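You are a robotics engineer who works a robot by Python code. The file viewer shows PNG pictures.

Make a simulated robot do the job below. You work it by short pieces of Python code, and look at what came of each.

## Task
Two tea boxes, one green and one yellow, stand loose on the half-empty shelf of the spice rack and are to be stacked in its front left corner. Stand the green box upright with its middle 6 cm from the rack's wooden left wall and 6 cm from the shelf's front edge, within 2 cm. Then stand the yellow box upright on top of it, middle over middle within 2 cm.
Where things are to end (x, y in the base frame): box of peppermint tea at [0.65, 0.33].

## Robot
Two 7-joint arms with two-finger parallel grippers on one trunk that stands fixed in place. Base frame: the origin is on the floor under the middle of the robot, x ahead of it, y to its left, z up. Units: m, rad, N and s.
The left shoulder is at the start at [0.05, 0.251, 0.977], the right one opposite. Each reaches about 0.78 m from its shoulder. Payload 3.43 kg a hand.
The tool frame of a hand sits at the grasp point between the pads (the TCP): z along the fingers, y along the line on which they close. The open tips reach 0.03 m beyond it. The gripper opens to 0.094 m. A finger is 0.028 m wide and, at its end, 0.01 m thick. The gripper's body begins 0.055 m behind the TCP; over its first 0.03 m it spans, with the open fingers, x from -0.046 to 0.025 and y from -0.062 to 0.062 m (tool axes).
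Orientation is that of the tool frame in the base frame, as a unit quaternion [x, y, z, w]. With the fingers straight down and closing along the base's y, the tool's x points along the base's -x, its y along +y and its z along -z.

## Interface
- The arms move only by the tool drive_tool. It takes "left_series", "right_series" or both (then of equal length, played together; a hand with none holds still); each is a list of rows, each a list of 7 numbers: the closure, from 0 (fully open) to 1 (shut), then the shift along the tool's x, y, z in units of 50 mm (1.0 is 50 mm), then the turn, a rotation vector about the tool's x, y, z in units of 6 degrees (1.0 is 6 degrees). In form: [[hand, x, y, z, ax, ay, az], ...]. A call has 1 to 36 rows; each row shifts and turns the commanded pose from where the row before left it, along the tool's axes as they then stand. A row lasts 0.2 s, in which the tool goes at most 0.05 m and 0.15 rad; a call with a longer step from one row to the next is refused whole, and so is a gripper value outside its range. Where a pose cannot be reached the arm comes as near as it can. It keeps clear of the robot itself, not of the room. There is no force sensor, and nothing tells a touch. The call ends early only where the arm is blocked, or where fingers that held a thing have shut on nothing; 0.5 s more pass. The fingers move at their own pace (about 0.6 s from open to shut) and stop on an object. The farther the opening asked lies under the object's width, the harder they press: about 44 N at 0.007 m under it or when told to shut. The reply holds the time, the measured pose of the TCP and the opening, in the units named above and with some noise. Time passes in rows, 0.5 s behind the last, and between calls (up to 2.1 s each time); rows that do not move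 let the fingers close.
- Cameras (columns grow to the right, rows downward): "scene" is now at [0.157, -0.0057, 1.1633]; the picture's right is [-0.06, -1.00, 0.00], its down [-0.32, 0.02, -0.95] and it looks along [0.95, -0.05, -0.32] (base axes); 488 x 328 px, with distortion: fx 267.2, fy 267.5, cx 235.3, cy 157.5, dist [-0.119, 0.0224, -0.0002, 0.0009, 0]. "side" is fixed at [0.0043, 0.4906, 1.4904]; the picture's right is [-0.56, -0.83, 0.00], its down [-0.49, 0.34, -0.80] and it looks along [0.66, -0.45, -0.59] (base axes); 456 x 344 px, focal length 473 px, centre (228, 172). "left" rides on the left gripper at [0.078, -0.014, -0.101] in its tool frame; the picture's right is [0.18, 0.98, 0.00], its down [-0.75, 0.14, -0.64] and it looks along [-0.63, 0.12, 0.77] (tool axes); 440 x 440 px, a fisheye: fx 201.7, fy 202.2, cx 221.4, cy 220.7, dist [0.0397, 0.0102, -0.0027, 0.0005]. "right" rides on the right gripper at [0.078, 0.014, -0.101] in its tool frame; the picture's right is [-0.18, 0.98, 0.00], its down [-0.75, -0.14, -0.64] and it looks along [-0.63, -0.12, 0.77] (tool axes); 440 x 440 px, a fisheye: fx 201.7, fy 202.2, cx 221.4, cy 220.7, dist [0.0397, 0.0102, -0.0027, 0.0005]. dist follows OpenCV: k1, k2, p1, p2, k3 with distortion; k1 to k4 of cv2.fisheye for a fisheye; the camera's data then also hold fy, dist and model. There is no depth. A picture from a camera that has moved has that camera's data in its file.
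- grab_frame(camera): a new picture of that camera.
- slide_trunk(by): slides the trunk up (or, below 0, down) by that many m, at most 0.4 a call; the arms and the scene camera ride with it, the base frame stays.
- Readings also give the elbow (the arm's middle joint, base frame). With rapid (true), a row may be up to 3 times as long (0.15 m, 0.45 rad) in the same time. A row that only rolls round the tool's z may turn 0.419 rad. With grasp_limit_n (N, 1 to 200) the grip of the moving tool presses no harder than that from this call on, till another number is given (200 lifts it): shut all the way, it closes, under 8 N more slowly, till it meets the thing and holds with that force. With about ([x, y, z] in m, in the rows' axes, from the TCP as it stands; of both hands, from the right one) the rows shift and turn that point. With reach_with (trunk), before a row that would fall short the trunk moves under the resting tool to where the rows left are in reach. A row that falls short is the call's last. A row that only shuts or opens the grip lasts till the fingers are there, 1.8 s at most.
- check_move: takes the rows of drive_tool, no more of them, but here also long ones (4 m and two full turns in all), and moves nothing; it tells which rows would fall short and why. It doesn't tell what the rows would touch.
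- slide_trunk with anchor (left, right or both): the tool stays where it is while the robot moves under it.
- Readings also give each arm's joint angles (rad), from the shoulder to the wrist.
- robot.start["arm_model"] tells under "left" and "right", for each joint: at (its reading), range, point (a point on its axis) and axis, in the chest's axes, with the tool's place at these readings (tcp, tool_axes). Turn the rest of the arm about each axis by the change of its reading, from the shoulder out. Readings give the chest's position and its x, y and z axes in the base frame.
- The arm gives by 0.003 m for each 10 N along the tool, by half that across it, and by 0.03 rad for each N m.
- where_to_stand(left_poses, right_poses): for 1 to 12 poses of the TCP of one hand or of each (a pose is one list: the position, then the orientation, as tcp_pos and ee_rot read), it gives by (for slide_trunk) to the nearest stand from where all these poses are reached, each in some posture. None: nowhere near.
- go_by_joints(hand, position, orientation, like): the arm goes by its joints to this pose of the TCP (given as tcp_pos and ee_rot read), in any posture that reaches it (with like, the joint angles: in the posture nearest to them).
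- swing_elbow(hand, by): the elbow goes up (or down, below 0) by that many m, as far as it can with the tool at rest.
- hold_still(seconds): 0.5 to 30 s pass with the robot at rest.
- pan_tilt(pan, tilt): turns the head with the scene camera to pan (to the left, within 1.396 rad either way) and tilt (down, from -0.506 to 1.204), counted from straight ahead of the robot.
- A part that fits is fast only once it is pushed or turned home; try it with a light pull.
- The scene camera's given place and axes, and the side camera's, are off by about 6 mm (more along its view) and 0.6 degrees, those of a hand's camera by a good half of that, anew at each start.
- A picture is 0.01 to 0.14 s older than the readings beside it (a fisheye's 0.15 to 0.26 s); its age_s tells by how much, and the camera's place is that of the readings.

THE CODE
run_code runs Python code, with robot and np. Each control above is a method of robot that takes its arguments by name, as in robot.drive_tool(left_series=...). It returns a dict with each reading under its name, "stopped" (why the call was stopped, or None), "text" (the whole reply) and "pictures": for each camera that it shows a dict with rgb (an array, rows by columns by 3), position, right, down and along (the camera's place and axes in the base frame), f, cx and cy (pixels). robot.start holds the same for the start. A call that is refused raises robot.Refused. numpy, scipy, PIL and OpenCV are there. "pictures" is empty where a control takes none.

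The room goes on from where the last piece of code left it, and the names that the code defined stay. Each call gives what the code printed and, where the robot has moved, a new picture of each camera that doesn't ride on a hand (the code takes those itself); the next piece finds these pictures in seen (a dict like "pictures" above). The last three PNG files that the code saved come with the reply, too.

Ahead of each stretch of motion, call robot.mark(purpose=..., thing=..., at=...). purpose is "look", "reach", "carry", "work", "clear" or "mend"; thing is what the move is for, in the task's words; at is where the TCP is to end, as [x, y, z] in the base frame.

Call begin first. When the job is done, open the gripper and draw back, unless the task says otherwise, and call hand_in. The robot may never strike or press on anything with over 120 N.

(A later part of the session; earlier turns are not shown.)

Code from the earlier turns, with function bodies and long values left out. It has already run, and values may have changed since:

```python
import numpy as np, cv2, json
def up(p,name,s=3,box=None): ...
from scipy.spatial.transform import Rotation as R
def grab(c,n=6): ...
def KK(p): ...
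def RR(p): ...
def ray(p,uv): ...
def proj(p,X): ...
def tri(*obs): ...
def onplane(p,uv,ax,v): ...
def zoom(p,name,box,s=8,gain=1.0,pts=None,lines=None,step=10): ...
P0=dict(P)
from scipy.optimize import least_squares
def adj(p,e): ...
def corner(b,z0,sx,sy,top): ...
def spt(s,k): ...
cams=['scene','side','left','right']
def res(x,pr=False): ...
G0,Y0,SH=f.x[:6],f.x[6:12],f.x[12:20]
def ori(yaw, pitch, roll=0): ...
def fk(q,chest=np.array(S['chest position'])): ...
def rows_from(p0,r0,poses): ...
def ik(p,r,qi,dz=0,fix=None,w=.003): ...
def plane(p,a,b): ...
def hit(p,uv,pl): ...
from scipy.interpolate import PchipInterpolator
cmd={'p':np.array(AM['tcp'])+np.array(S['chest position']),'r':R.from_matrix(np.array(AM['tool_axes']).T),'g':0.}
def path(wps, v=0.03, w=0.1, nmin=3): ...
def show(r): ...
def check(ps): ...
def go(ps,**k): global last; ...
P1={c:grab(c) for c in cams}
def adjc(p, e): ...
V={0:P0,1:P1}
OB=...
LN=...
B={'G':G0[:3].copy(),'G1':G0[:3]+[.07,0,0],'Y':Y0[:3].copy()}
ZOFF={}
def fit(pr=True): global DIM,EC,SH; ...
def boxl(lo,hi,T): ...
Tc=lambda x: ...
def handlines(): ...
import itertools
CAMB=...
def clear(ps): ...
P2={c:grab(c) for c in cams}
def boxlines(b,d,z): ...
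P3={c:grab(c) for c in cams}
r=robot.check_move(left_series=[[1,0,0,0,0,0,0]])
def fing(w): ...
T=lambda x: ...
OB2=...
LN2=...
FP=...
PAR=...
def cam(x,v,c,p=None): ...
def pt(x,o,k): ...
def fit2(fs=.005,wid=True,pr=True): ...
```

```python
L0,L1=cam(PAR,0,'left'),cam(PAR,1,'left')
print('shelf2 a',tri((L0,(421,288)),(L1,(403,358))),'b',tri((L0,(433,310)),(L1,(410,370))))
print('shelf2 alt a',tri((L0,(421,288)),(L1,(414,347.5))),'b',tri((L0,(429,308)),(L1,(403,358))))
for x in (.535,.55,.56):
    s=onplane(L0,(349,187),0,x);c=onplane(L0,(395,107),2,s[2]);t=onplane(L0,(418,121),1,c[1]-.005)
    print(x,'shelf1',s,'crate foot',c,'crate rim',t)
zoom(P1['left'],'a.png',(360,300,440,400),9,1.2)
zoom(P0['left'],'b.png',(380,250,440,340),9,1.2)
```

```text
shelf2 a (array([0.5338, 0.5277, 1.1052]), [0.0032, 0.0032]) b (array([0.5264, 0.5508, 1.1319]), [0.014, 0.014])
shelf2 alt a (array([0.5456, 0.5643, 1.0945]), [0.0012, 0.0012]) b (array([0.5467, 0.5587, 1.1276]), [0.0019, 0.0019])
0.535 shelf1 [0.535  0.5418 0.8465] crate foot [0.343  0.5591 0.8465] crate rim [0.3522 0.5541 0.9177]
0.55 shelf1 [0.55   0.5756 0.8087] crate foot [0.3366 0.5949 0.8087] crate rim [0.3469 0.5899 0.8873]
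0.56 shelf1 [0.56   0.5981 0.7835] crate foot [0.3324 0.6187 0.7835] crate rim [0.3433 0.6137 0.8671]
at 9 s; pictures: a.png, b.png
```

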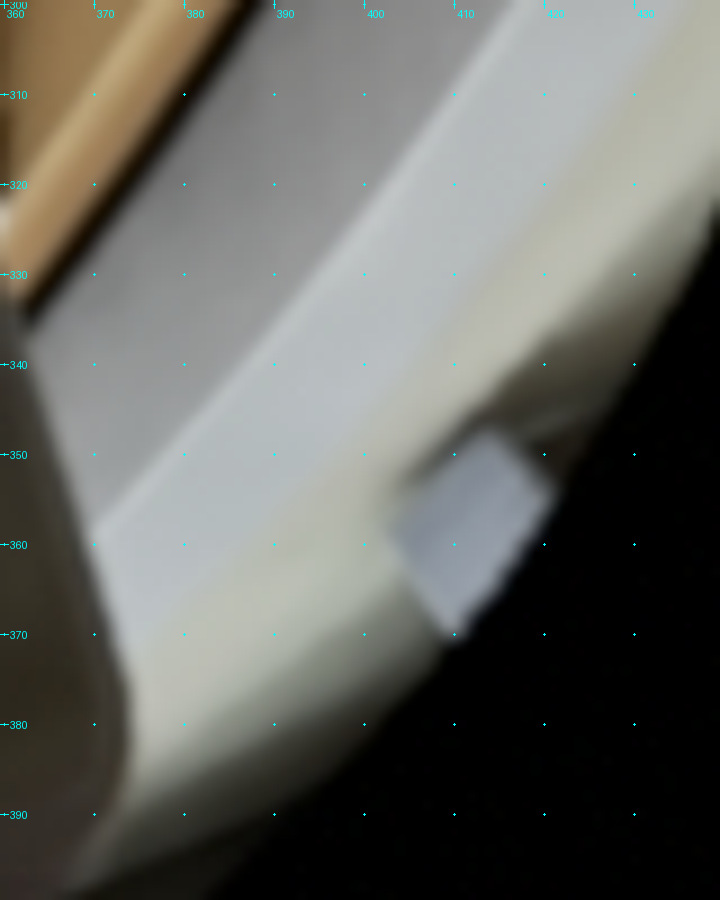

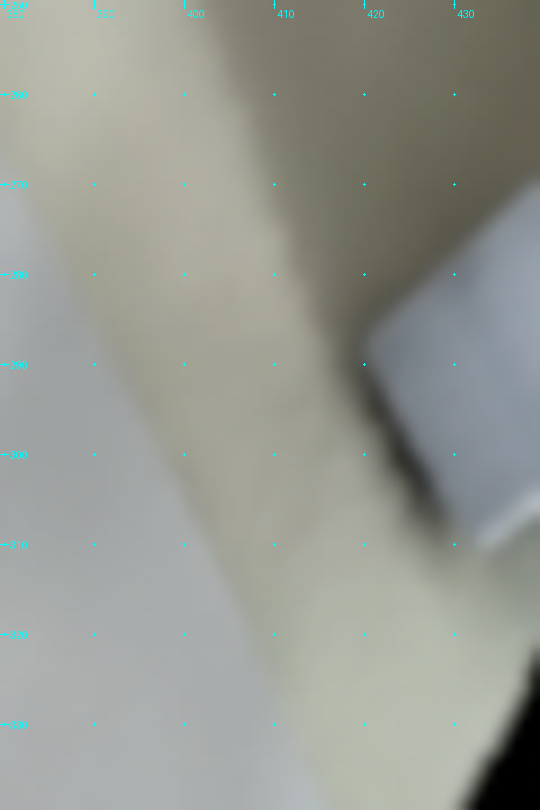

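```python
o=ori(0,28);pG=np.array([.634,.322,.8875])
ps=path([(1,[.708,.138,.900],o),(1,[.655,.235,.903],o),(1,[.635,.316,.899],o),(1,pG,o)],v=.018)
clear(ps)
robot.mark(purpose='carry',thing='green tea box',at=list(pG))
if check(ps): go(ps)
P4={c:grab(c) for c in cams};V[4]=P4
bl=boxlines([.652,.3225,0],[.088,.06,.075],.839)
zoom(cam(PAR,4,'left'),'a.png',(0,40,440,340),3,1.6,step=20,lines=bl)
zoom(cam(PAR,4,'right'),'b.png',(320,120,440,260),8,1.3,lines=bl)
```

```text
camera to shelf [0.019 0.025 0.028 0.033 0.04  0.048 0.056 0.063 0.069 0.074 0.077 0.08  0.081 0.081 0.08 ]
every row is in reach
stopped None t 12.8 tcp [0.6358, 0.3213, 0.8881] cmd [0.634  0.322  0.8875] roterr deg [-0.1  -0.1  -0.06] w 0.0631 
 elbow [0.2245, 0.4743, 1.0058] q [2.096, 0.909, -2.108, 1.646, -2.211, 0.696, -1.993] chest [0.0003, -0.0011, 0.918] right [0.4568, -0.0918, 1.0603]
at 13 s; pictures: scene, side, a.png, b.png
```

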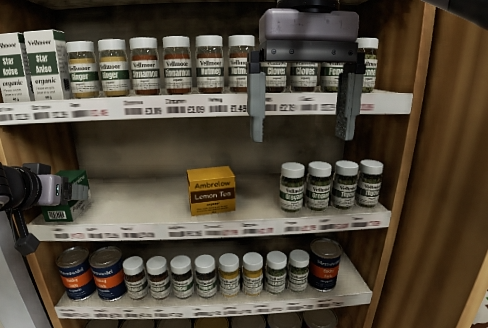

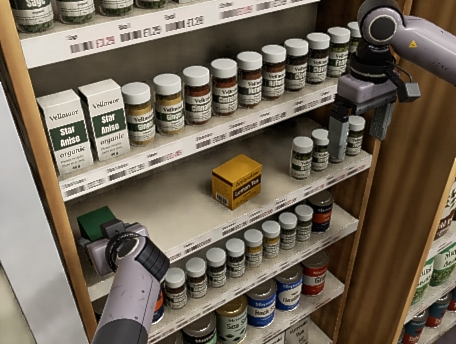

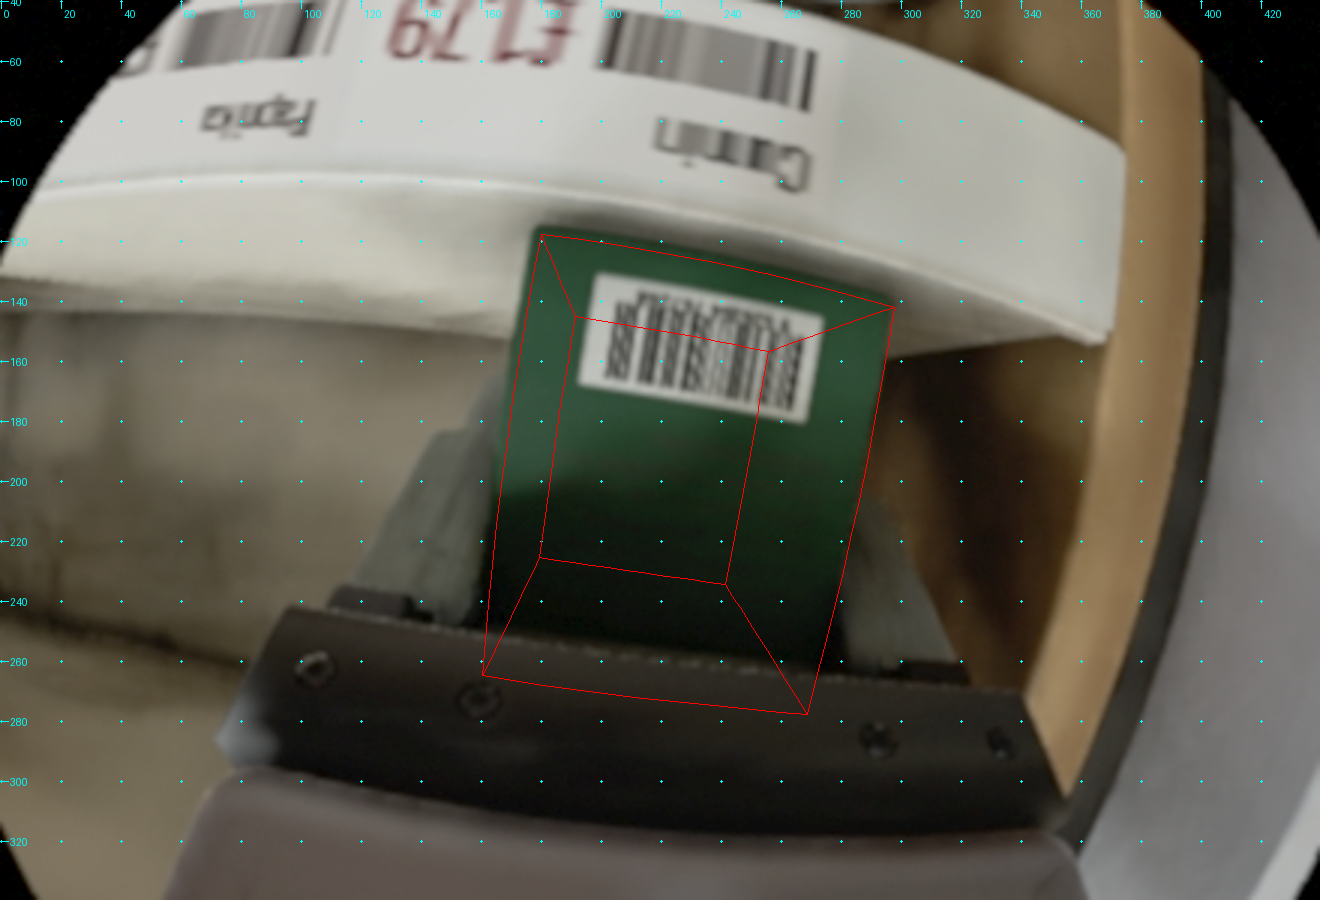

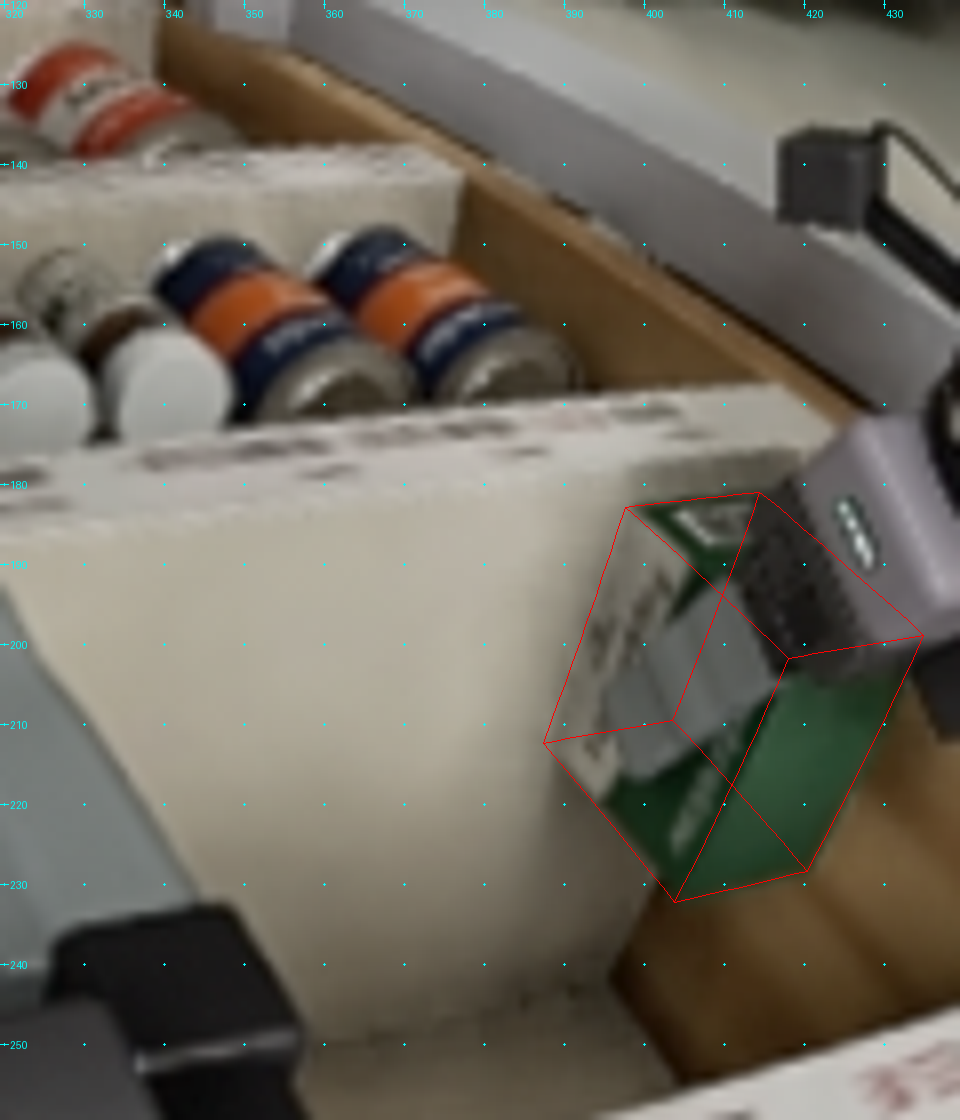

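```python
L4=cam(PAR,4,'left')
print('wall/lip corner',tri((L4,(374.5,89)),(L1,(433.3,175)),(L0,(270.5,183))),tri((L4,(370.5,150)),(L1,(424,203)),(L0,(274,192.3))))
def path2(start,wps,v=.03,w=.10,nmin=3,nmax=None):
    # waypoints: closure,x,y,z,yaw,pitch,roll ; one flowing eased path
    W=np.array([start]+wps,float)
    d=[max(np.linalg.norm(b[1:4]-a[1:4])/v,np.radians(np.linalg.norm(b[4:]-a[4:]))/w,.5) for a,b in zip(W[:-1],W[1:])]
    T=np.r_[0,np.cumsum(d)];n=max(nmin,int(np.ceil(T[-1]))+2)
    sp=np.minimum(1,np.minimum(np.arange(1,n+1),np.arange(n,0,-1))/3.);s=np.cumsum(sp)/sp.sum()*T[-1]
    X=PchipInterpolator(T,W)(s)
    return [(float(np.clip(x[0],0,1)),x[1:4],ori(*x[4:])) for x in X]
def ywp(b,a,dl,z,g=0.):
    yaw=np.degrees(b[2])-90;d=np.array([np.sin(b[2]),-np.cos(b[2])]);dd=np.array([np.cos(np.radians(yaw+dl)),np.sin(np.radians(yaw+dl))])
    p=b[:2]+(a+.02)*d-.02*dd
    return [g,p[0],p[1],z,yaw+dl,8,-180]
bY=PAR['bY']
s0=[.19,*pG,0,28,0]
A=path2(s0,[[.19,.56,.319,.905,0,28,0]],v=.025)
Bp=path2([.19,.56,.319,.905,0,28,0],[[.1,.535,.24,.90,-18,30,-65],[0,.535,.16,.895,-42,22,-140],[0,.57,.125,.892,-52,8,-180]],w=.13)
Cp=path2([0,.57,.125,.892,-52,8,-180],[ywp(bY,-.075,22,.890),ywp(bY,-.045,10,.888),ywp(bY,-.017,0,.888)],v=.015,w=.07)
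print(len(A),len(Bp),len(Cp))
allp=A[-1:]+Bp+Cp[2::3]+Cp[-1:]
print(len(allp));check(allp)
q=np.array(last['left_joint angles'])
for g,p,r in A+Bp+Cp:
    q,er,pts=ik(p,r,q,-.06);print(p.round(3),q.round(2),round(er,4),'elbow',pts[3].round(3),'wrist',pts[5].round(3))
```

```text
wall/lip corner (array([0.5877, 0.3816, 0.8042]), [0.0013, 0.0006, 0.0019]) (array([0.5889, 0.3826, 0.8389]), [0.0029, 0.0018, 0.0026])
6 28 13
34
every row is in reach
[0.628 0.322 0.889] [ 2.11  0.93 -2.11  1.68 -2.22  0.71 -1.99] 0.0 elbow [0.22  0.479 1.007] wrist [0.46  0.322 0.978]
[0.616 0.321 0.892] [ 2.13  0.96 -2.11  1.73 -2.23  0.74 -1.98] 0.0 elbow [0.211 0.485 1.007] wrist [0.448 0.321 0.981]
[0.597 0.32  0.896] [ 2.16  1.01 -2.11  1.82 -2.24  0.78 -1.97] 0.0 elbow [0.199 0.494 1.006] wrist [0.429 0.321 0.985]
[0.578 0.32  0.901] [ 2.2   1.05 -2.11  1.89 -2.24  0.83 -1.96] 0.0 elbow [0.187 0.501 1.004] wrist [0.411 0.32  0.99 ]
[0.566 0.319 0.904] [ 2.22  1.08 -2.11  1.94 -2.24  0.85 -1.96] 0.0 elbow [0.179 0.506 1.003] wrist [0.398 0.319 0.993]
[0.56  0.319 0.905] [ 2.23  1.1  -2.1   1.97 -2.24  0.87 -1.96] 0.0 elbow [0.175 0.509 1.002] wrist [0.392 0.319 0.994]
[0.559 0.316 0.905] [ 2.23  1.1  -2.1   1.97 -2.23  0.87 -1.93] 0.0 elbow [0.175 0.509 1.001] wrist [0.391 0.318 0.995]
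[0.556 0.31  0.904] [ 2.22  1.1  -2.08  1.98 -2.22  0.87 -1.87] 0.0 elbow [0.175 0.509 1.   ] wrist [0.389 0.315 0.995]
[0.552 0.301 0.904] [ 2.2   1.1  -2.06  1.99 -2.2   0.86 -1.77] 0.0 elbow [0.176 0.509 0.999] wrist [0.386 0.312 0.996]
[0.548 0.292 0.903] [ 2.19  1.11 -2.04  2.01 -2.18  0.86 -1.67] 0.0 elbow [0.176 0.509 0.997] wrist [0.384 0.308 0.996]
[0.545 0.283 0.903] [ 2.18  1.11 -2.01  2.02 -2.16  0.85 -1.57] 0.0 elbow [0.177 0.509 0.995] wrist [0.381 0.305 0.997]
[0.542 0.275 0.902] [ 2.16  1.11 -1.99  2.03 -2.15  0.84 -1.48] 0.0 elbow [0.178 0.509 0.994] wrist [0.379 0.302 0.997]
[0.539 0.266 0.902] [ 2.14  1.11 -1.97  2.04 -2.13  0.83 -1.38] 0.0 elbow [0.18  0.509 0.992] wrist [0.378 0.299 0.996]
[0.537 0.258 0.901] [ 2.13  1.1  -1.95  2.04 -2.12  0.82 -1.28] 0.0 elbow [0.181 0.509 0.991] wrist [0.377 0.296 0.996]
[0.536 0.25  0.901] [ 2.11  1.1  -1.93  2.04 -2.1   0.8  -1.19] 0.0 elbow [0.183 0.508 0.989] wrist [0.377 0.294 0.996]
[0.535 0.242 0.9  ] [ 2.09  1.09 -1.91  2.04 -2.08  0.78 -1.1 ] 0.0 elbow [0.186 0.507 0.988] wrist [0.378 0.291 0.995]
[0.535 0.234 0.9  ] [ 2.07  1.09 -1.9   2.04 -2.06  0.76 -1.01] 0.0 elbow [0.189 0.506 0.987] wrist [0.38  0.289 0.994]
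[0.535 0.226 0.899] [ 2.05  1.08 -1.88  2.03 -2.04  0.74 -0.92] 0.0 elbow [0.192 0.504 0.985] wrist [0.382 0.287 0.993]
[0.535 0.218 0.899] [ 2.03  1.07 -1.86  2.02 -2.02  0.71 -0.84] 0.0 elbow [0.194 0.504 0.983] wrist [0.384 0.286 0.992]
[0.535 0.21  0.898] [ 2.01  1.07 -1.84  2.02 -2.01  0.68 -0.76] 0.0 elbow [0.197 0.503 0.981] wrist [0.386 0.285 0.99 ]
[0.535 0.203 0.898] [ 1.98  1.06 -1.82  2.01 -1.99  0.65 -0.68] 0.0 elbow [0.199 0.502 0.978] wrist [0.388 0.283 0.987]
[0.535 0.195 0.897] [ 1.96  1.06 -1.81  2.   -1.97  0.62 -0.6 ] 0.0 elbow [0.202 0.501 0.975] wrist [0.39  0.283 0.984]
[0.535 0.188 0.897] [ 1.94  1.05 -1.79  2.   -1.95  0.58 -0.52] 0.0 elbow [0.204 0.5   0.972] wrist [0.393 0.282 0.981]
[0.535 0.181 0.896] [ 1.91  1.05 -1.77  1.99 -1.93  0.55 -0.45] 0.0 elbow [0.207 0.499 0.969] wrist [0.396 0.281 0.978]
[0.535 0.174 0.896] [ 1.89  1.04 -1.76  1.98 -1.9   0.51 -0.38] 0.0 elbow [0.209 0.498 0.966] wrist [0.398 0.28  0.974]
[0.535 0.167 0.895] [ 1.86  1.04 -1.74  1.97 -1.87  0.48 -0.31] 0.0 elbow [0.212 0.497 0.963] wrist [0.401 0.279 0.97 ]
[0.535 0.16  0.895] [ 1.84  1.03 -1.73  1.96 -1.85  0.44 -0.24] 0.0 elbow [0.215 0.496 0.959] wrist [0.404 0.278 0.966]
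[0.536 0.154 0.895] [ 1.81  1.02 -1.71  1.95 -1.82  0.4  -0.17] 0.0 elbow [0.218 0.494 0.956] wrist [0.408 0.277 0.961]
[0.54  0.148 0.894] [ 1.78  1.01 -1.7   1.92 -1.78  0.35 -0.12] 0.0 elbow [0.222 0.492 0.951] wrist [0.414 0.276 0.955]
[0.546 0.142 0.894] [ 1.74  0.99 -1.69  1.89 -1.72  0.29 -0.09] 0.0 elbow [0.228 0.489 0.946] wrist [0.423 0.276 0.947]
[0.554 0.136 0.893] [ 1.7   0.97 -1.67  1.85 -1.62  0.23 -0.11] 0.0 elbow [0.234 0.485 0.94 ] wrist [0.432 0.275 0.938]
[0.562 0.13  0.893] [ 1.61  0.94 -1.59  1.8  -1.45  0.2  -0.21] 0.0001 elbow [0.241 0.48  0.925] wrist [0.443 0.274 0.928]
[0.567 0.127 0.892] [ 1.53  0.92 -1.5   1.77 -1.34  0.2  -0.29] 0.0001 elbow [0.245 0.476 0.911] wrist [0.45  0.274 0.922]
[0.57  0.125 0.892] [ 1.49  0.91 -1.46  1.75 -1.28  0.21 -0.34] 0.0 elbow [0.247 0.474 0.903] wrist [0.454 0.273 0.918]
[0.576 0.123 0.892] [ 1.47  0.89 -1.43  1.72 -1.26  0.22 -0.37] 0.0 elbow [0.251 0.47  0.9  ] wrist [0.46  0.272 0.918]
[0.587 0.12  0.892] [ 1.44  0.85 -1.38  1.67 -1.22  0.26 -0.43] 0.0 elbow [0.259 0.462 0.893] wrist [0.472 0.268 0.918]
[0.603 0.114 0.891] [ 1.39  0.79 -1.31  1.58 -1.16  0.31 -0.54] 0.0 elbow [0.271 0.448 0.883] wrist [0.49  0.264 0.918]
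[0.616 0.107 0.891] [ 1.36  0.72 -1.25  1.49 -1.1   0.38 -0.64] 0.0 elbow [0.281 0.434 0.874] wrist [0.507 0.26  0.917]
[0.626 0.1   0.891] [ 1.33  0.67 -1.19  1.41 -1.06  0.44 -0.73] 0.0 elbow [0.289 0.421 0.867] wrist [0.521 0.256 0.917]
[0.633 0.093 0.89 ] [ 1.32  0.62 -1.15  1.34 -1.02  0.5  -0.8 ] 0.0 elbow [0.297 0.409 0.862] wrist [0.533 0.252 0.916]
[0.637 0.085 0.889] [ 1.31  0.57 -1.11  1.27 -0.98  0.57 -0.88] 0.0 elbow [0.303 0.396 0.858] wrist [0.544 0.249 0.916]
[0.639 0.076 0.889] [ 1.3   0.51 -1.07  1.18 -0.93  0.67 -0.98] 0.0 elbow [0.31  0.381 0.855] wrist [0.558 0.246 0.915]
[0.641 0.067 0.888] [ 1.3   0.44 -1.03  1.07 -0.88  0.79 -1.07] 0.0 elbow [0.318 0.364 0.855] wrist [0.573 0.243 0.914]
[0.644 0.058 0.888] [ 1.32  0.38 -1.01  0.95 -0.85  0.89 -1.15] 0.0 elbow [0.326 0.345 0.858] wrist [0.588 0.237 0.914]
[0.647 0.048 0.888] [ 1.35  0.3  -0.99  0.81 -0.82  1.   -1.23] 0.0 elbow [0.334 0.323 0.865] wrist [0.603 0.231 0.914]
[0.649 0.041 0.888] [ 1.38  0.24 -0.98  0.69 -0.81  1.08 -1.28] 0.0 elbow [0.339 0.306 0.872] wrist [0.613 0.226 0.914]
[0.651 0.037 0.888] [ 1.4   0.21 -0.98  0.62 -0.8   1.12 -1.31] 0.0 elbow [0.341 0.296 0.877] wrist [0.618 0.223 0.914]
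at 13 s; pictures: scene, side
```

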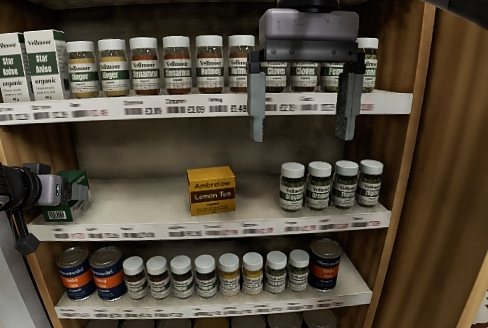

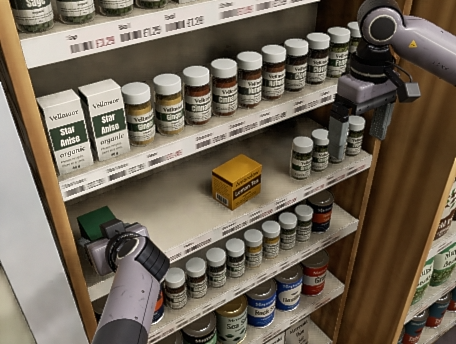

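```python
def grid(lo,hi,n=5): return np.array(list(itertools.product(*[np.linspace(a,b,n) for a,b in zip(lo,hi)])))
def parts(w):
    th=np.linspace(0,2*np.pi,24)
    f=np.vstack([grid([-.014,w/2,0],[.014,w/2+.01,.03]),grid([-.016,w/2,-.075],[.016,w/2+.015,.008],8)])
    sph=R.random(300,random_state=0).apply([0,0,.047])+[0,0,-.19]
    return dict(fing=np.vstack([f,f*[1,-1,1]]),body=np.vstack([grid([-.028,-.051,-.115],[.028,.051,-.055],7),grid([-.046,-.016,-.10],[0,.016,-.055])]+[np.c_[.037*np.cos(th),.037*np.sin(th),0*th+z] for z in (-.12,-.135,-.15)]),cam=CAMB,wrist=sph)
def sdf(X,c,h,a=0):
    Y=np.abs(R.from_euler('z',-a).apply(X-np.array(c)))-h
    return np.linalg.norm(np.maximum(Y,0),axis=1)+np.minimum(Y.max(1),0)
def obst(yellow=True):
    O={'shelf':([.71,0,.822],[.121,.4,.019]),'upper':([.71,0,1.1],[.121,.4,.066]),'wall':([.71,.392,1],[.121,.01,.5]),'case':([.7,.6,1],[.16,.19,.5]),'green':([*PAR.get('bG2',[.652,.3215])[:2],.877],[.045,.032,.038])}
    if yellow: O['yellow']=([*bY[:2],.877],[.0315,.046,.038],bY[2])
    return O
def clearance(ps,yellow=True,w=None):
    best={}
    for i,(g,p,r) in enumerate(ps):
        for n,X in parts(w or min(.094,.096*(1-g))).items():
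            X=p+r.apply(X)
            for k,o_ in obst(yellow).items():
                d=sdf(X,*o_).min()
                if d<best.get((n,k),(.03,))[0]: best[n,k]=(round(float(d),4),i)
    print(best)
clearance(A);clearance(Bp);clearance(Cp)
gY=ywp(bY,-.017,0,.888,1.)
D=path2(gY,[[1,gY[1]-.004,gY[2]+.002,.898,gY[4]+4,8,-180],[1,.615,.075,.908,-48,8,-180],[1,.605,.14,.955,-24,8,-180],[1,.615,.22,.976,-6,8,-180],[1,.634,.315,.974,0,8,-180],[1,.634,.321,.963,0,8,-180]],v=.02,w=.1)
print(len(D));clearance(D,False,.063)
allp=A[-1:]+Bp[3::4]+Cp[4::4]+D[1::2]+D[-1:]+[(.19,np.array([.55,.32,.968]),ori(0,8,-180))]
print(len(allp));check(allp)
for g,p,r in D:
    q,er,pts=ik(p,r,q,-.06);print(p.round(3),q.round(2),round(er,4),'elbow',pts[3].round(3),'wrist',pts[5].round(3))
```

```text
{('fing', 'shelf'): (0.0215, 0), ('fing', 'wall'): (0.0064, 0), ('fing', 'green'): (0.0051, 3), ('body', 'wall'): (0.0093, 0), ('body', 'green'): (0.0244, 0)}
{('fing', 'wall'): (0.0168, 0), ('fing', 'green'): (0.0157, 0)}
{('body', 'shelf'): (0.0091, 8), ('fing', 'yellow'): (0.0078, 6), ('cam', 'upper'): (0.0219, 5), ('wrist', 'green'): (0.0093, 9), ('fing', 'shelf'): (0.029, 12), ('wrist', 'shelf'): (0.0265, 10), ('body', 'yellow'): (0.0229, 12)}
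22
{('body', 'shelf'): (0.0147, 0), ('cam', 'upper'): (0.0086, 3), ('wrist', 'green'): (0.0203, 0), ('body', 'upper'): (0.0247, 18), ('fing', 'wall'): (0.0145, 21), ('body', 'wall'): (0.0114, 21), ('fing', 'green'): (0.03, 21)}
24
every row is in reach
[0.649 0.038 0.894] [ 1.38  0.25 -0.99  0.72 -0.81  1.05 -1.26] 0.0 elbow [0.339 0.308 0.873] wrist [0.61  0.222 0.92 ]
[0.645 0.04  0.899] [ 1.36  0.32 -1.01  0.89 -0.85  0.92 -1.16] 0.0 elbow [0.333 0.329 0.867] wrist [0.595 0.222 0.926]
[0.638 0.045 0.902] [ 1.34  0.41 -1.06  1.08 -0.91  0.75 -1.02] 0.0 elbow [0.324 0.355 0.863] wrist [0.571 0.221 0.928]
[0.631 0.052 0.903] [ 1.35  0.5  -1.14  1.25 -0.98  0.58 -0.86] 0.0 elbow [0.314 0.379 0.867] wrist [0.547 0.22  0.93 ]
[0.624 0.059 0.904] [ 1.41  0.59 -1.26  1.39 -1.09  0.41 -0.66] 0.0001 elbow [0.305 0.4   0.881] wrist [0.524 0.218 0.931]
[0.618 0.068 0.906] [ 1.57  0.66 -1.52  1.5  -1.22  0.2  -0.36] 0.0002 elbow [0.297 0.418 0.918] wrist [0.503 0.217 0.932]
[0.614 0.077 0.909] [ 1.42  0.68 -1.3   1.59 -1.91  0.32  0.23] 0.0003 elbow [0.291 0.423 0.887] wrist [0.486 0.215 0.935]
[0.611 0.09  0.918] [ 1.34  0.68 -1.16  1.67 -2.22  0.47  0.48] 0.0001 elbow [0.287 0.425 0.869] wrist [0.469 0.213 0.944]
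[0.608 0.105 0.931] [ 1.31  0.69 -1.08  1.74 -2.39  0.6   0.63] 0.0 elbow [0.284 0.427 0.864] wrist [0.454 0.213 0.957]
[0.606 0.122 0.944] [ 1.3   0.7  -1.04  1.79 -2.5   0.71  0.73] 0.0 elbow [0.282 0.43  0.864] wrist [0.442 0.214 0.971]
[0.605 0.139 0.954] [ 1.31  0.71 -1.01  1.82 -2.57  0.81  0.8 ] 0.0 elbow [0.281 0.432 0.866] wrist [0.434 0.216 0.981]
[0.606 0.156 0.961] [ 1.31  0.72 -0.99  1.84 -2.63  0.89  0.85] 0.0 elbow [0.279 0.435 0.868] wrist [0.428 0.219 0.988]
[0.608 0.175 0.968] [ 1.32  0.73 -0.98  1.85 -2.67  0.97  0.89] 0.0 elbow [0.278 0.437 0.87 ] wrist [0.426 0.222 0.994]
[0.611 0.194 0.973] [ 1.33  0.74 -0.97  1.84 -2.71  1.03  0.92] 0.0 elbow [0.277 0.439 0.873] wrist [0.426 0.227 0.999]
[0.614 0.213 0.976] [ 1.33  0.76 -0.97  1.84 -2.72  1.05  0.93] 0.0 elbow [0.273 0.444 0.874] wrist [0.427 0.235 1.002]
[0.617 0.232 0.976] [ 1.33  0.79 -0.96  1.83 -2.72  1.05  0.93] 0.0 elbow [0.267 0.45  0.875] wrist [0.43  0.248 1.002]
[0.622 0.254 0.976] [ 1.32  0.82 -0.95  1.81 -2.72  1.03  0.92] 0.0 elbow [0.261 0.457 0.876] wrist [0.434 0.264 1.002]
[0.627 0.275 0.976] [ 1.32  0.85 -0.94  1.78 -2.71  1.    0.9 ] 0.0 elbow [0.255 0.464 0.877] wrist [0.439 0.28  1.002]
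[0.631 0.295 0.975] [ 1.31  0.88 -0.94  1.75 -2.69  0.97  0.89] 0.0 elbow [0.248 0.47  0.877] wrist [0.443 0.297 1.001]
[0.634 0.311 0.974] [ 1.31  0.9  -0.93  1.73 -2.67  0.94  0.87] 0.0 elbow [0.242 0.475 0.878] wrist [0.446 0.311 1.001]
[0.634 0.318 0.97 ] [ 1.3   0.92 -0.93  1.73 -2.67  0.92  0.87] 0.0 elbow [0.238 0.479 0.877] wrist [0.446 0.318 0.996]
[0.634 0.321 0.963] [ 1.28  0.93 -0.93  1.74 -2.68  0.9   0.88] 0.0 elbow [0.235 0.481 0.874] wrist [0.446 0.321 0.989]
at 13 s; pictures: scene, side
```

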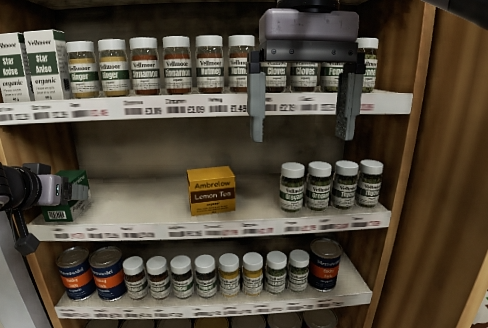

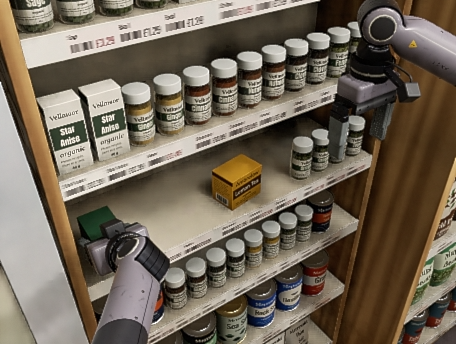

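```python
robot.mark(purpose='clear',thing='green tea box',at=[.56,.319,.905])
r=go([(.19,cmd['p'],cmd['r'])]+A)
if r['stopped'] is None and r['left_width']>.072:
    robot.mark(purpose='reach',thing='yellow tea box',at=[float(v) for v in gY[1:4]])
    if check(Bp): go(Bp)
P5={c:grab(c) for c in cams};V[5]=P5
bl=boxlines([.652,.3215,0],[.088,.06,.075],.839)+boxlines(PAR['bY'],PAR['dY'],PAR['z0'][0])
zoom(cam(PAR,5,'left'),'a.png',(60,60,400,320),4,1.5,step=20,lines=bl[12:])
zoom(cam(PAR,5,'side'),'b.png',(60,130,290,290),6,1.3,lines=bl)
zoom(cam(PAR,5,'scene'),'c.png',(0,100,260,260),5,1.3,lines=bl,step=20)
```

```text
stopped None t 15.0 tcp [0.5595, 0.3183, 0.9044] cmd [0.56  0.319 0.905] roterr deg [-0.04 -0.1  -0.16] w 0.0761 
 elbow [0.1772, 0.5067, 1.0023] q [2.211, 1.107, -2.082, 1.974, -2.248, 0.876, -1.962] chest [0.0004, -0.001, 0.9179] right [0.457, -0.0917, 1.0601]
every row is in reach
stopped None t 21.1 tcp [0.5718, 0.124, 0.8918] cmd [0.57  0.125 0.892] roterr deg [-0.01  0.22 -0.14] w 0.0931 
 elbow [0.2452, 0.4745, 0.9045] q [1.501, 0.909, -1.473, 1.751, -1.241, 0.204, -0.365] chest [-0.0002, 0.0011, 0.9169] right [0.457, -0.0923, 1.0605]
at 21 s; pictures: scene, side, a.png, b.png, c.png
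```

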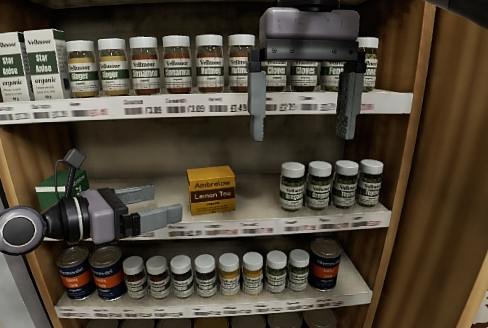

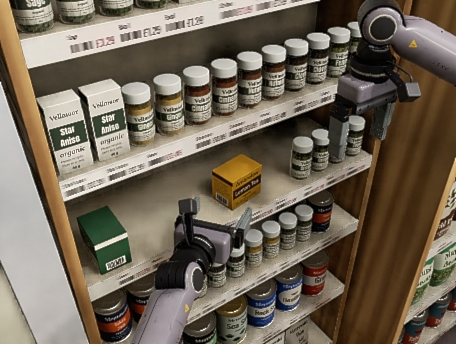

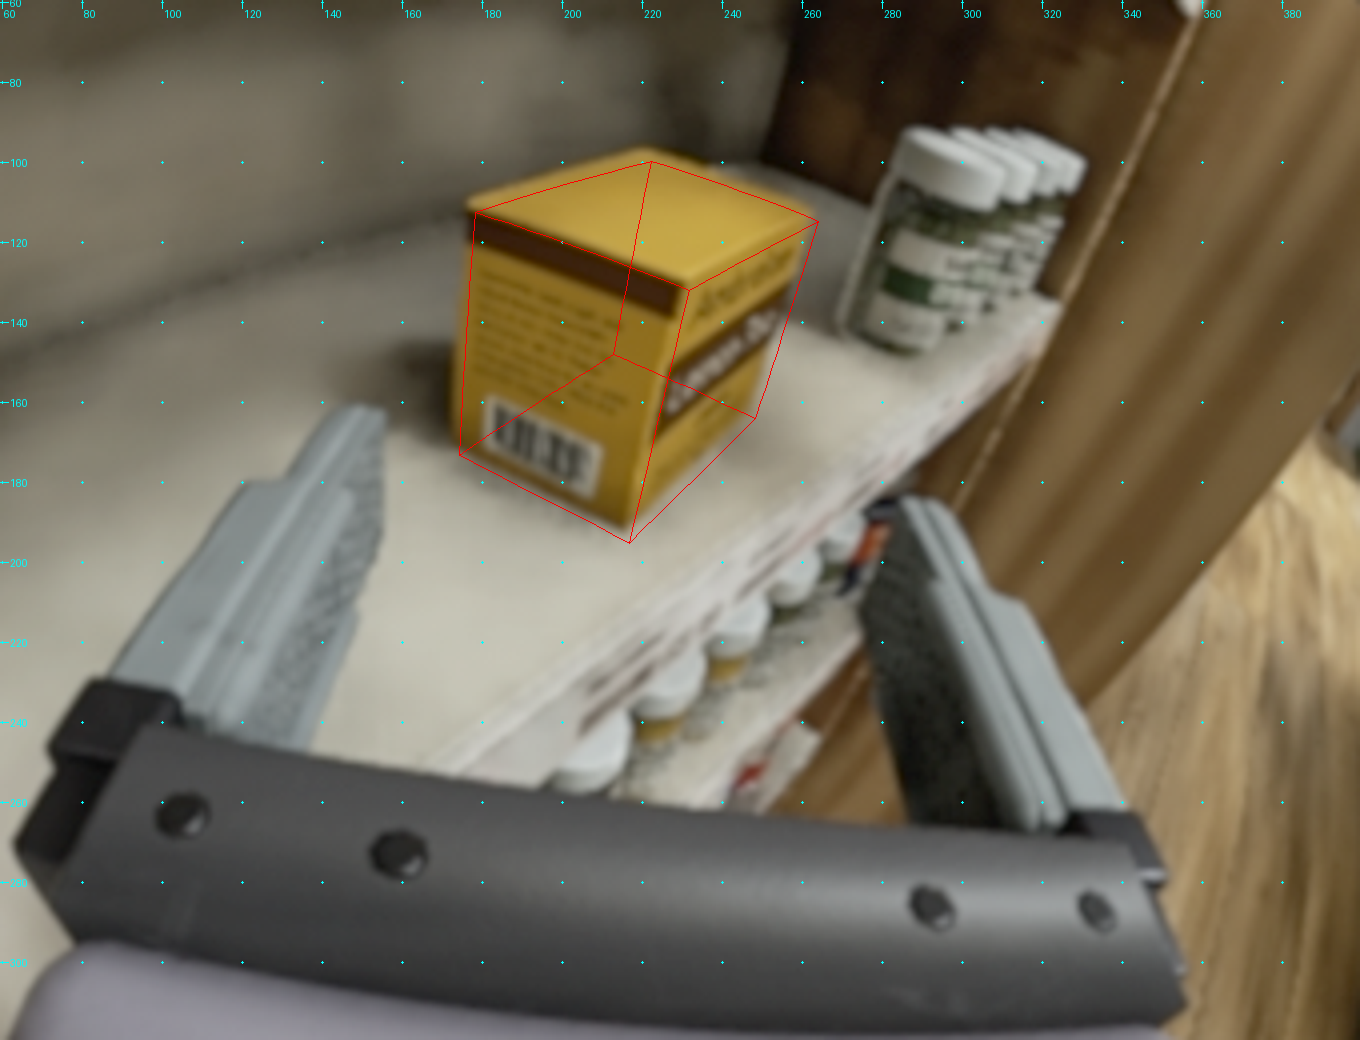

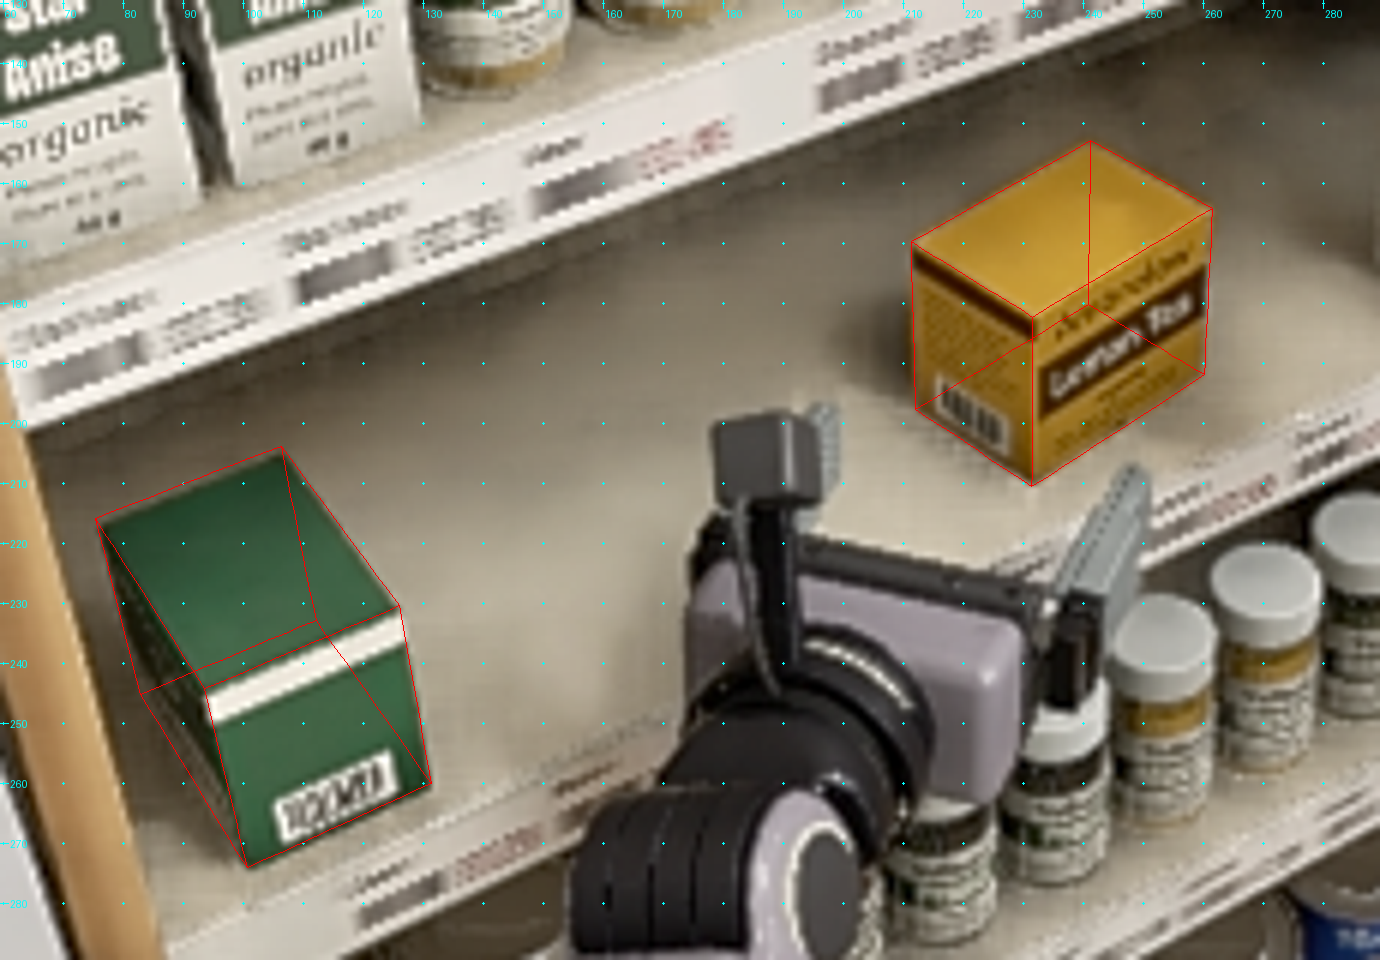

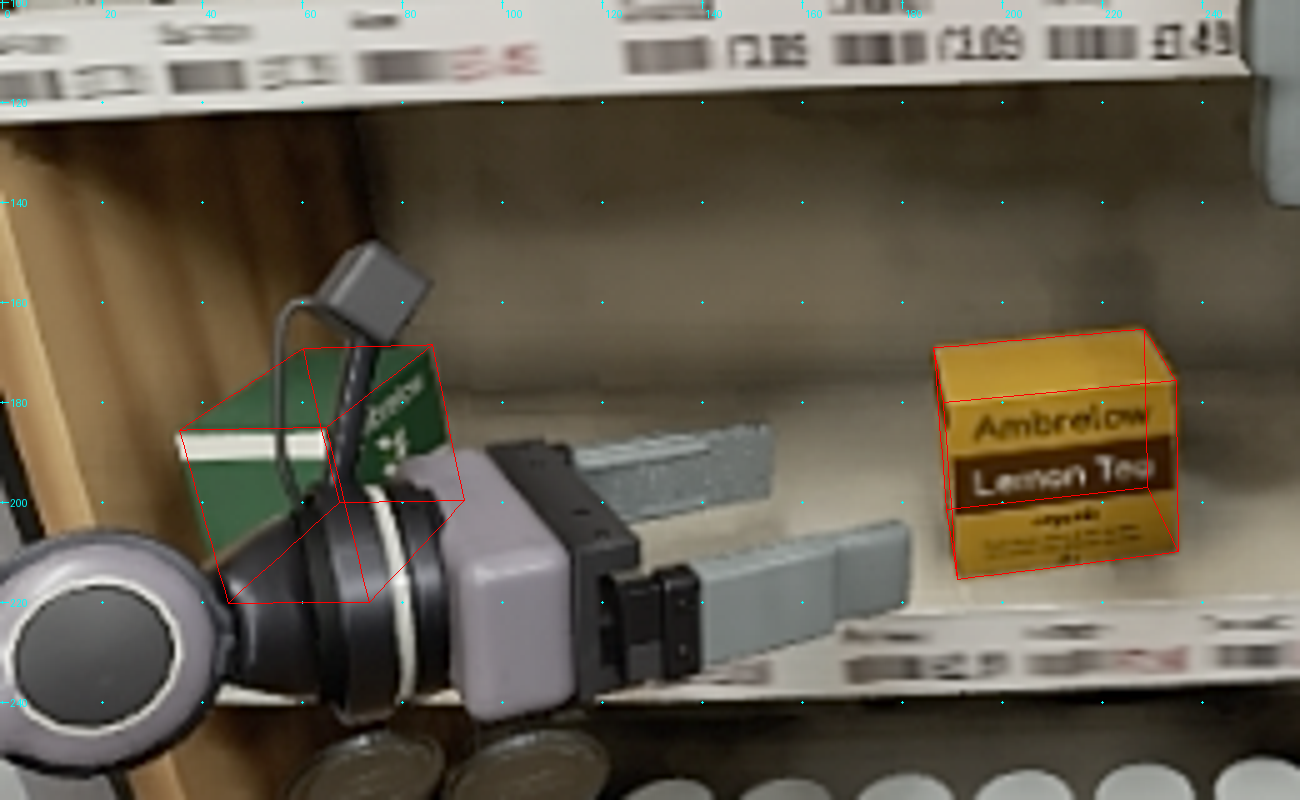

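```python
PAR['bG2']=np.array([.651,.3215,0])
OB2+=[(5,'left','Y',k,uv) for k,uv in [((1,1,1),(175.7,110)),((1,-1,1),(220.3,96.2)),((-1,-1,1),(262.5,111.5)),((-1,1,1),(230.7,130.3)),((-1,1,0),(215.7,192.3)),((1,1,0),(172,170)),((-1,-1,0),(246.3,160.7))]]
OB2+=[(5,'left','F','yl2',(181.3,158)),(5,'left','F','yl1',(179.7,171))]
OB2+=[(5,'side','G2',k,uv) for k,uv in [((1,1,1),(76,216.7)),((1,-1,1),(106.7,204.7)),((-1,-1,1),(126.2,230.8)),((-1,1,1),(94,244.5)),((-1,1,0),(100.7,274)),((-1,-1,0),(131.3,260.3))]]
OB2+=[(5,'scene','G2',k,uv) for k,uv in [((-1,1,1),(34.7,186.3)),((1,-1,1),(85.5,169))]]
OB2+=[(4,'left','G2',(-1,-1,0),(177.7,114.7)),(4,'left','G2',(-1,1,0),(296.3,138.7)),(4,'left','S','FLb',(374.5,89)),(4,'left','S','FLt',(370.5,150))]
LN2+=[(4,'left','S','FLt','FRt',uv) for uv in [(100,97),(200,101),(300,123)]]
fit2(.01)
bY=PAR['bY']
st=[0,.57,.125,.892,-52,8,-180]
Cp=path2(st,[ywp(bY,-.078,24,.891),ywp(bY,-.045,13,.890),ywp(bY,-.014,0,.890)],v=.015,w=.07)
clearance(Cp);check(Cp)
```

```text
0 side G (1, -1, 1) [ 1.1 -0.3]
0 left G (-1, 1, 0) [ 1.  -0.2]
0 left G (-1, 1, 1) [-1.8 -0.5]
0 scene S ULt [-1.5  0.9]
0 side S FRb [-0.3  1.1]
0 left S FLt [ 1.2 -2.2]
0 left S FLb [ 1.2 -1.2]
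1 left G1 (-1, 1, 1) [-2.  -0.8]
1 scene Y (-1, 1, 1) [-1.3 -0.1]
1 left Y (-1, -1, 1) [ 1.  -1.6]
1 right Y (-1, -1, 0) [-1.  -1.1]
1 right Y (1, -1, 1) [0.5 1.5]
1 right S FLt [-0.8 -2.1]
1 right S FLb [-1.7 -1. ]
1 left S FLt [ 0.6 -1.3]
1 left S ULb [0.1 2. ]
1 side S FLt [0.6 1.1]
1 side S ULt [1.4 0.2]
1 left F gl1 [-0.4  1.3]
1 left F gl2 [-1.2  1.4]
1 left F gl3 [-1.1 -0.1]
5 left Y (1, -1, 1) [-0.2  1.2]
5 left Y (-1, 1, 1) [-0.6 -1.9]
4 left G2 (-1, 1, 0) [0.6 1.4]
4 left S FLt [-0.6  3.3]
line 1 left S FLt (70, 128.5) -1.9
line 1 left S FLt (140, 132) -2.4
line 1 left S FLt (194, 139) -3.2
line 1 left S FLt (243, 147.3) -2.9
line 1 left S FLt (329, 169.5) -3.0
line 1 left Y (-1, 1, 0) (141.5, 140) -1.2
line 1 left G1 (-1, 1, 0) (243, 151) -1.6
line 2 left G1 (-1, 1, 0) (271, 252) 1.4
line 4 left S FLt (200, 101) 3.7
line 4 left S FLt (300, 123) 4.1
cost 151.08590710211917
bG [0.6462 0.1354 0.0047] [0.0008 0.0006 0.0087]
bG1 [0.7291 0.1333 0.0026] [0.0009 0.0005 0.0101]
bY [0.6539 0.0219 0.1806] [0.0007 0.0005 0.0051]
dG [0.086  0.0595 0.0746] [0.0009 0.0004 0.0005]
dY [0.06   0.0889 0.0742] [0.0005 0.0005 0.0004]
S [0.5866 0.3841 0.0078 0.8408 0.7241 0.2397 0.0351 0.2331] [0.001  0.0009 0.0037 0.0007 0.0029 0.0035 0.0006 0.0011]
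z0 [0.8411] [0.0004]
escene [-0.0017 -0.0049 -0.0018  0.0064 -0.0057  0.0103 -0.0026] 
eside [ 0.0046  0.001   0.003   0.0046 -0.0016 -0.0004 -0.0027] 
eleft [ 0.0031  0.0022  0.001   0.0027 -0.0004 -0.0008 -0.0021] 
eright [-0.0015  0.001  -0.0077 -0.0011 -0.0019 -0.004  -0.0074] 
bG2 [0.6484 0.3228 0.0034] [0.001  0.0006 0.0084]
{('body', 'shelf'): (0.0111, 8), ('fing', 'yellow'): (0.0063, 5), ('cam', 'upper'): (0.0213, 6), ('wrist', 'green'): (0.0151, 9), ('wrist', 'shelf'): (0.0285, 10), ('body', 'yellow'): (0.0199, 12)}
every row is in reach
at 21 s; pictures: scene, side
```

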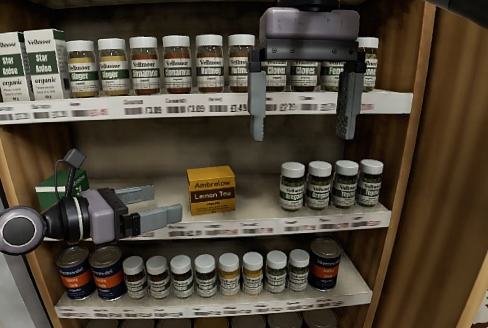

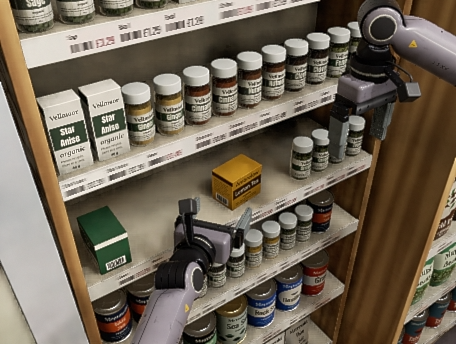

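```python
gY=ywp(bY,-.014,0,.891)
Cp=path2(st,[ywp(bY,-.084,24,.892),ywp(bY,-.047,13,.891),gY],v=.015,w=.07)
clearance(Cp)
robot.mark(purpose='reach',thing='yellow tea box',at=[float(v) for v in gY[1:4]])
if check(Cp): go(Cp)
P6={c:grab(c) for c in cams};V[6]=P6
bl=boxlines(PAR['bG2'],PAR['dG'],PAR['z0'][0])+boxlines(PAR['bY'],PAR['dY'],PAR['z0'][0])
zoom(cam(PAR,6,'left'),'a.png',(60,60,400,320),3,1.5,step=20,lines=bl[12:])
zoom(cam(PAR,6,'scene'),'c.png',(0,100,260,260),5,1.3,lines=bl,step=20)
```

```text
{('body', 'shelf'): (0.0121, 8), ('fing', 'yellow'): (0.0061, 5), ('cam', 'upper'): (0.0203, 6), ('wrist', 'green'): (0.0144, 9), ('wrist', 'shelf'): (0.0295, 10), ('body', 'yellow'): (0.02, 12)}
every row is in reach
stopped None t 24.2 tcp [0.6509, 0.0347, 0.8907] cmd [0.6514 0.0357 0.891 ] roterr deg [-0.06 -0.03 -0.11] w 0.0931 
 elbow [0.3443, 0.2943, 0.8797] q [1.405, 0.199, -0.979, 0.613, -0.799, 1.117, -1.309] chest [-0.0002, 0.0011, 0.9169] right [0.457, -0.0922, 1.0604]
at 24 s; pictures: scene, side, a.png, c.png
```

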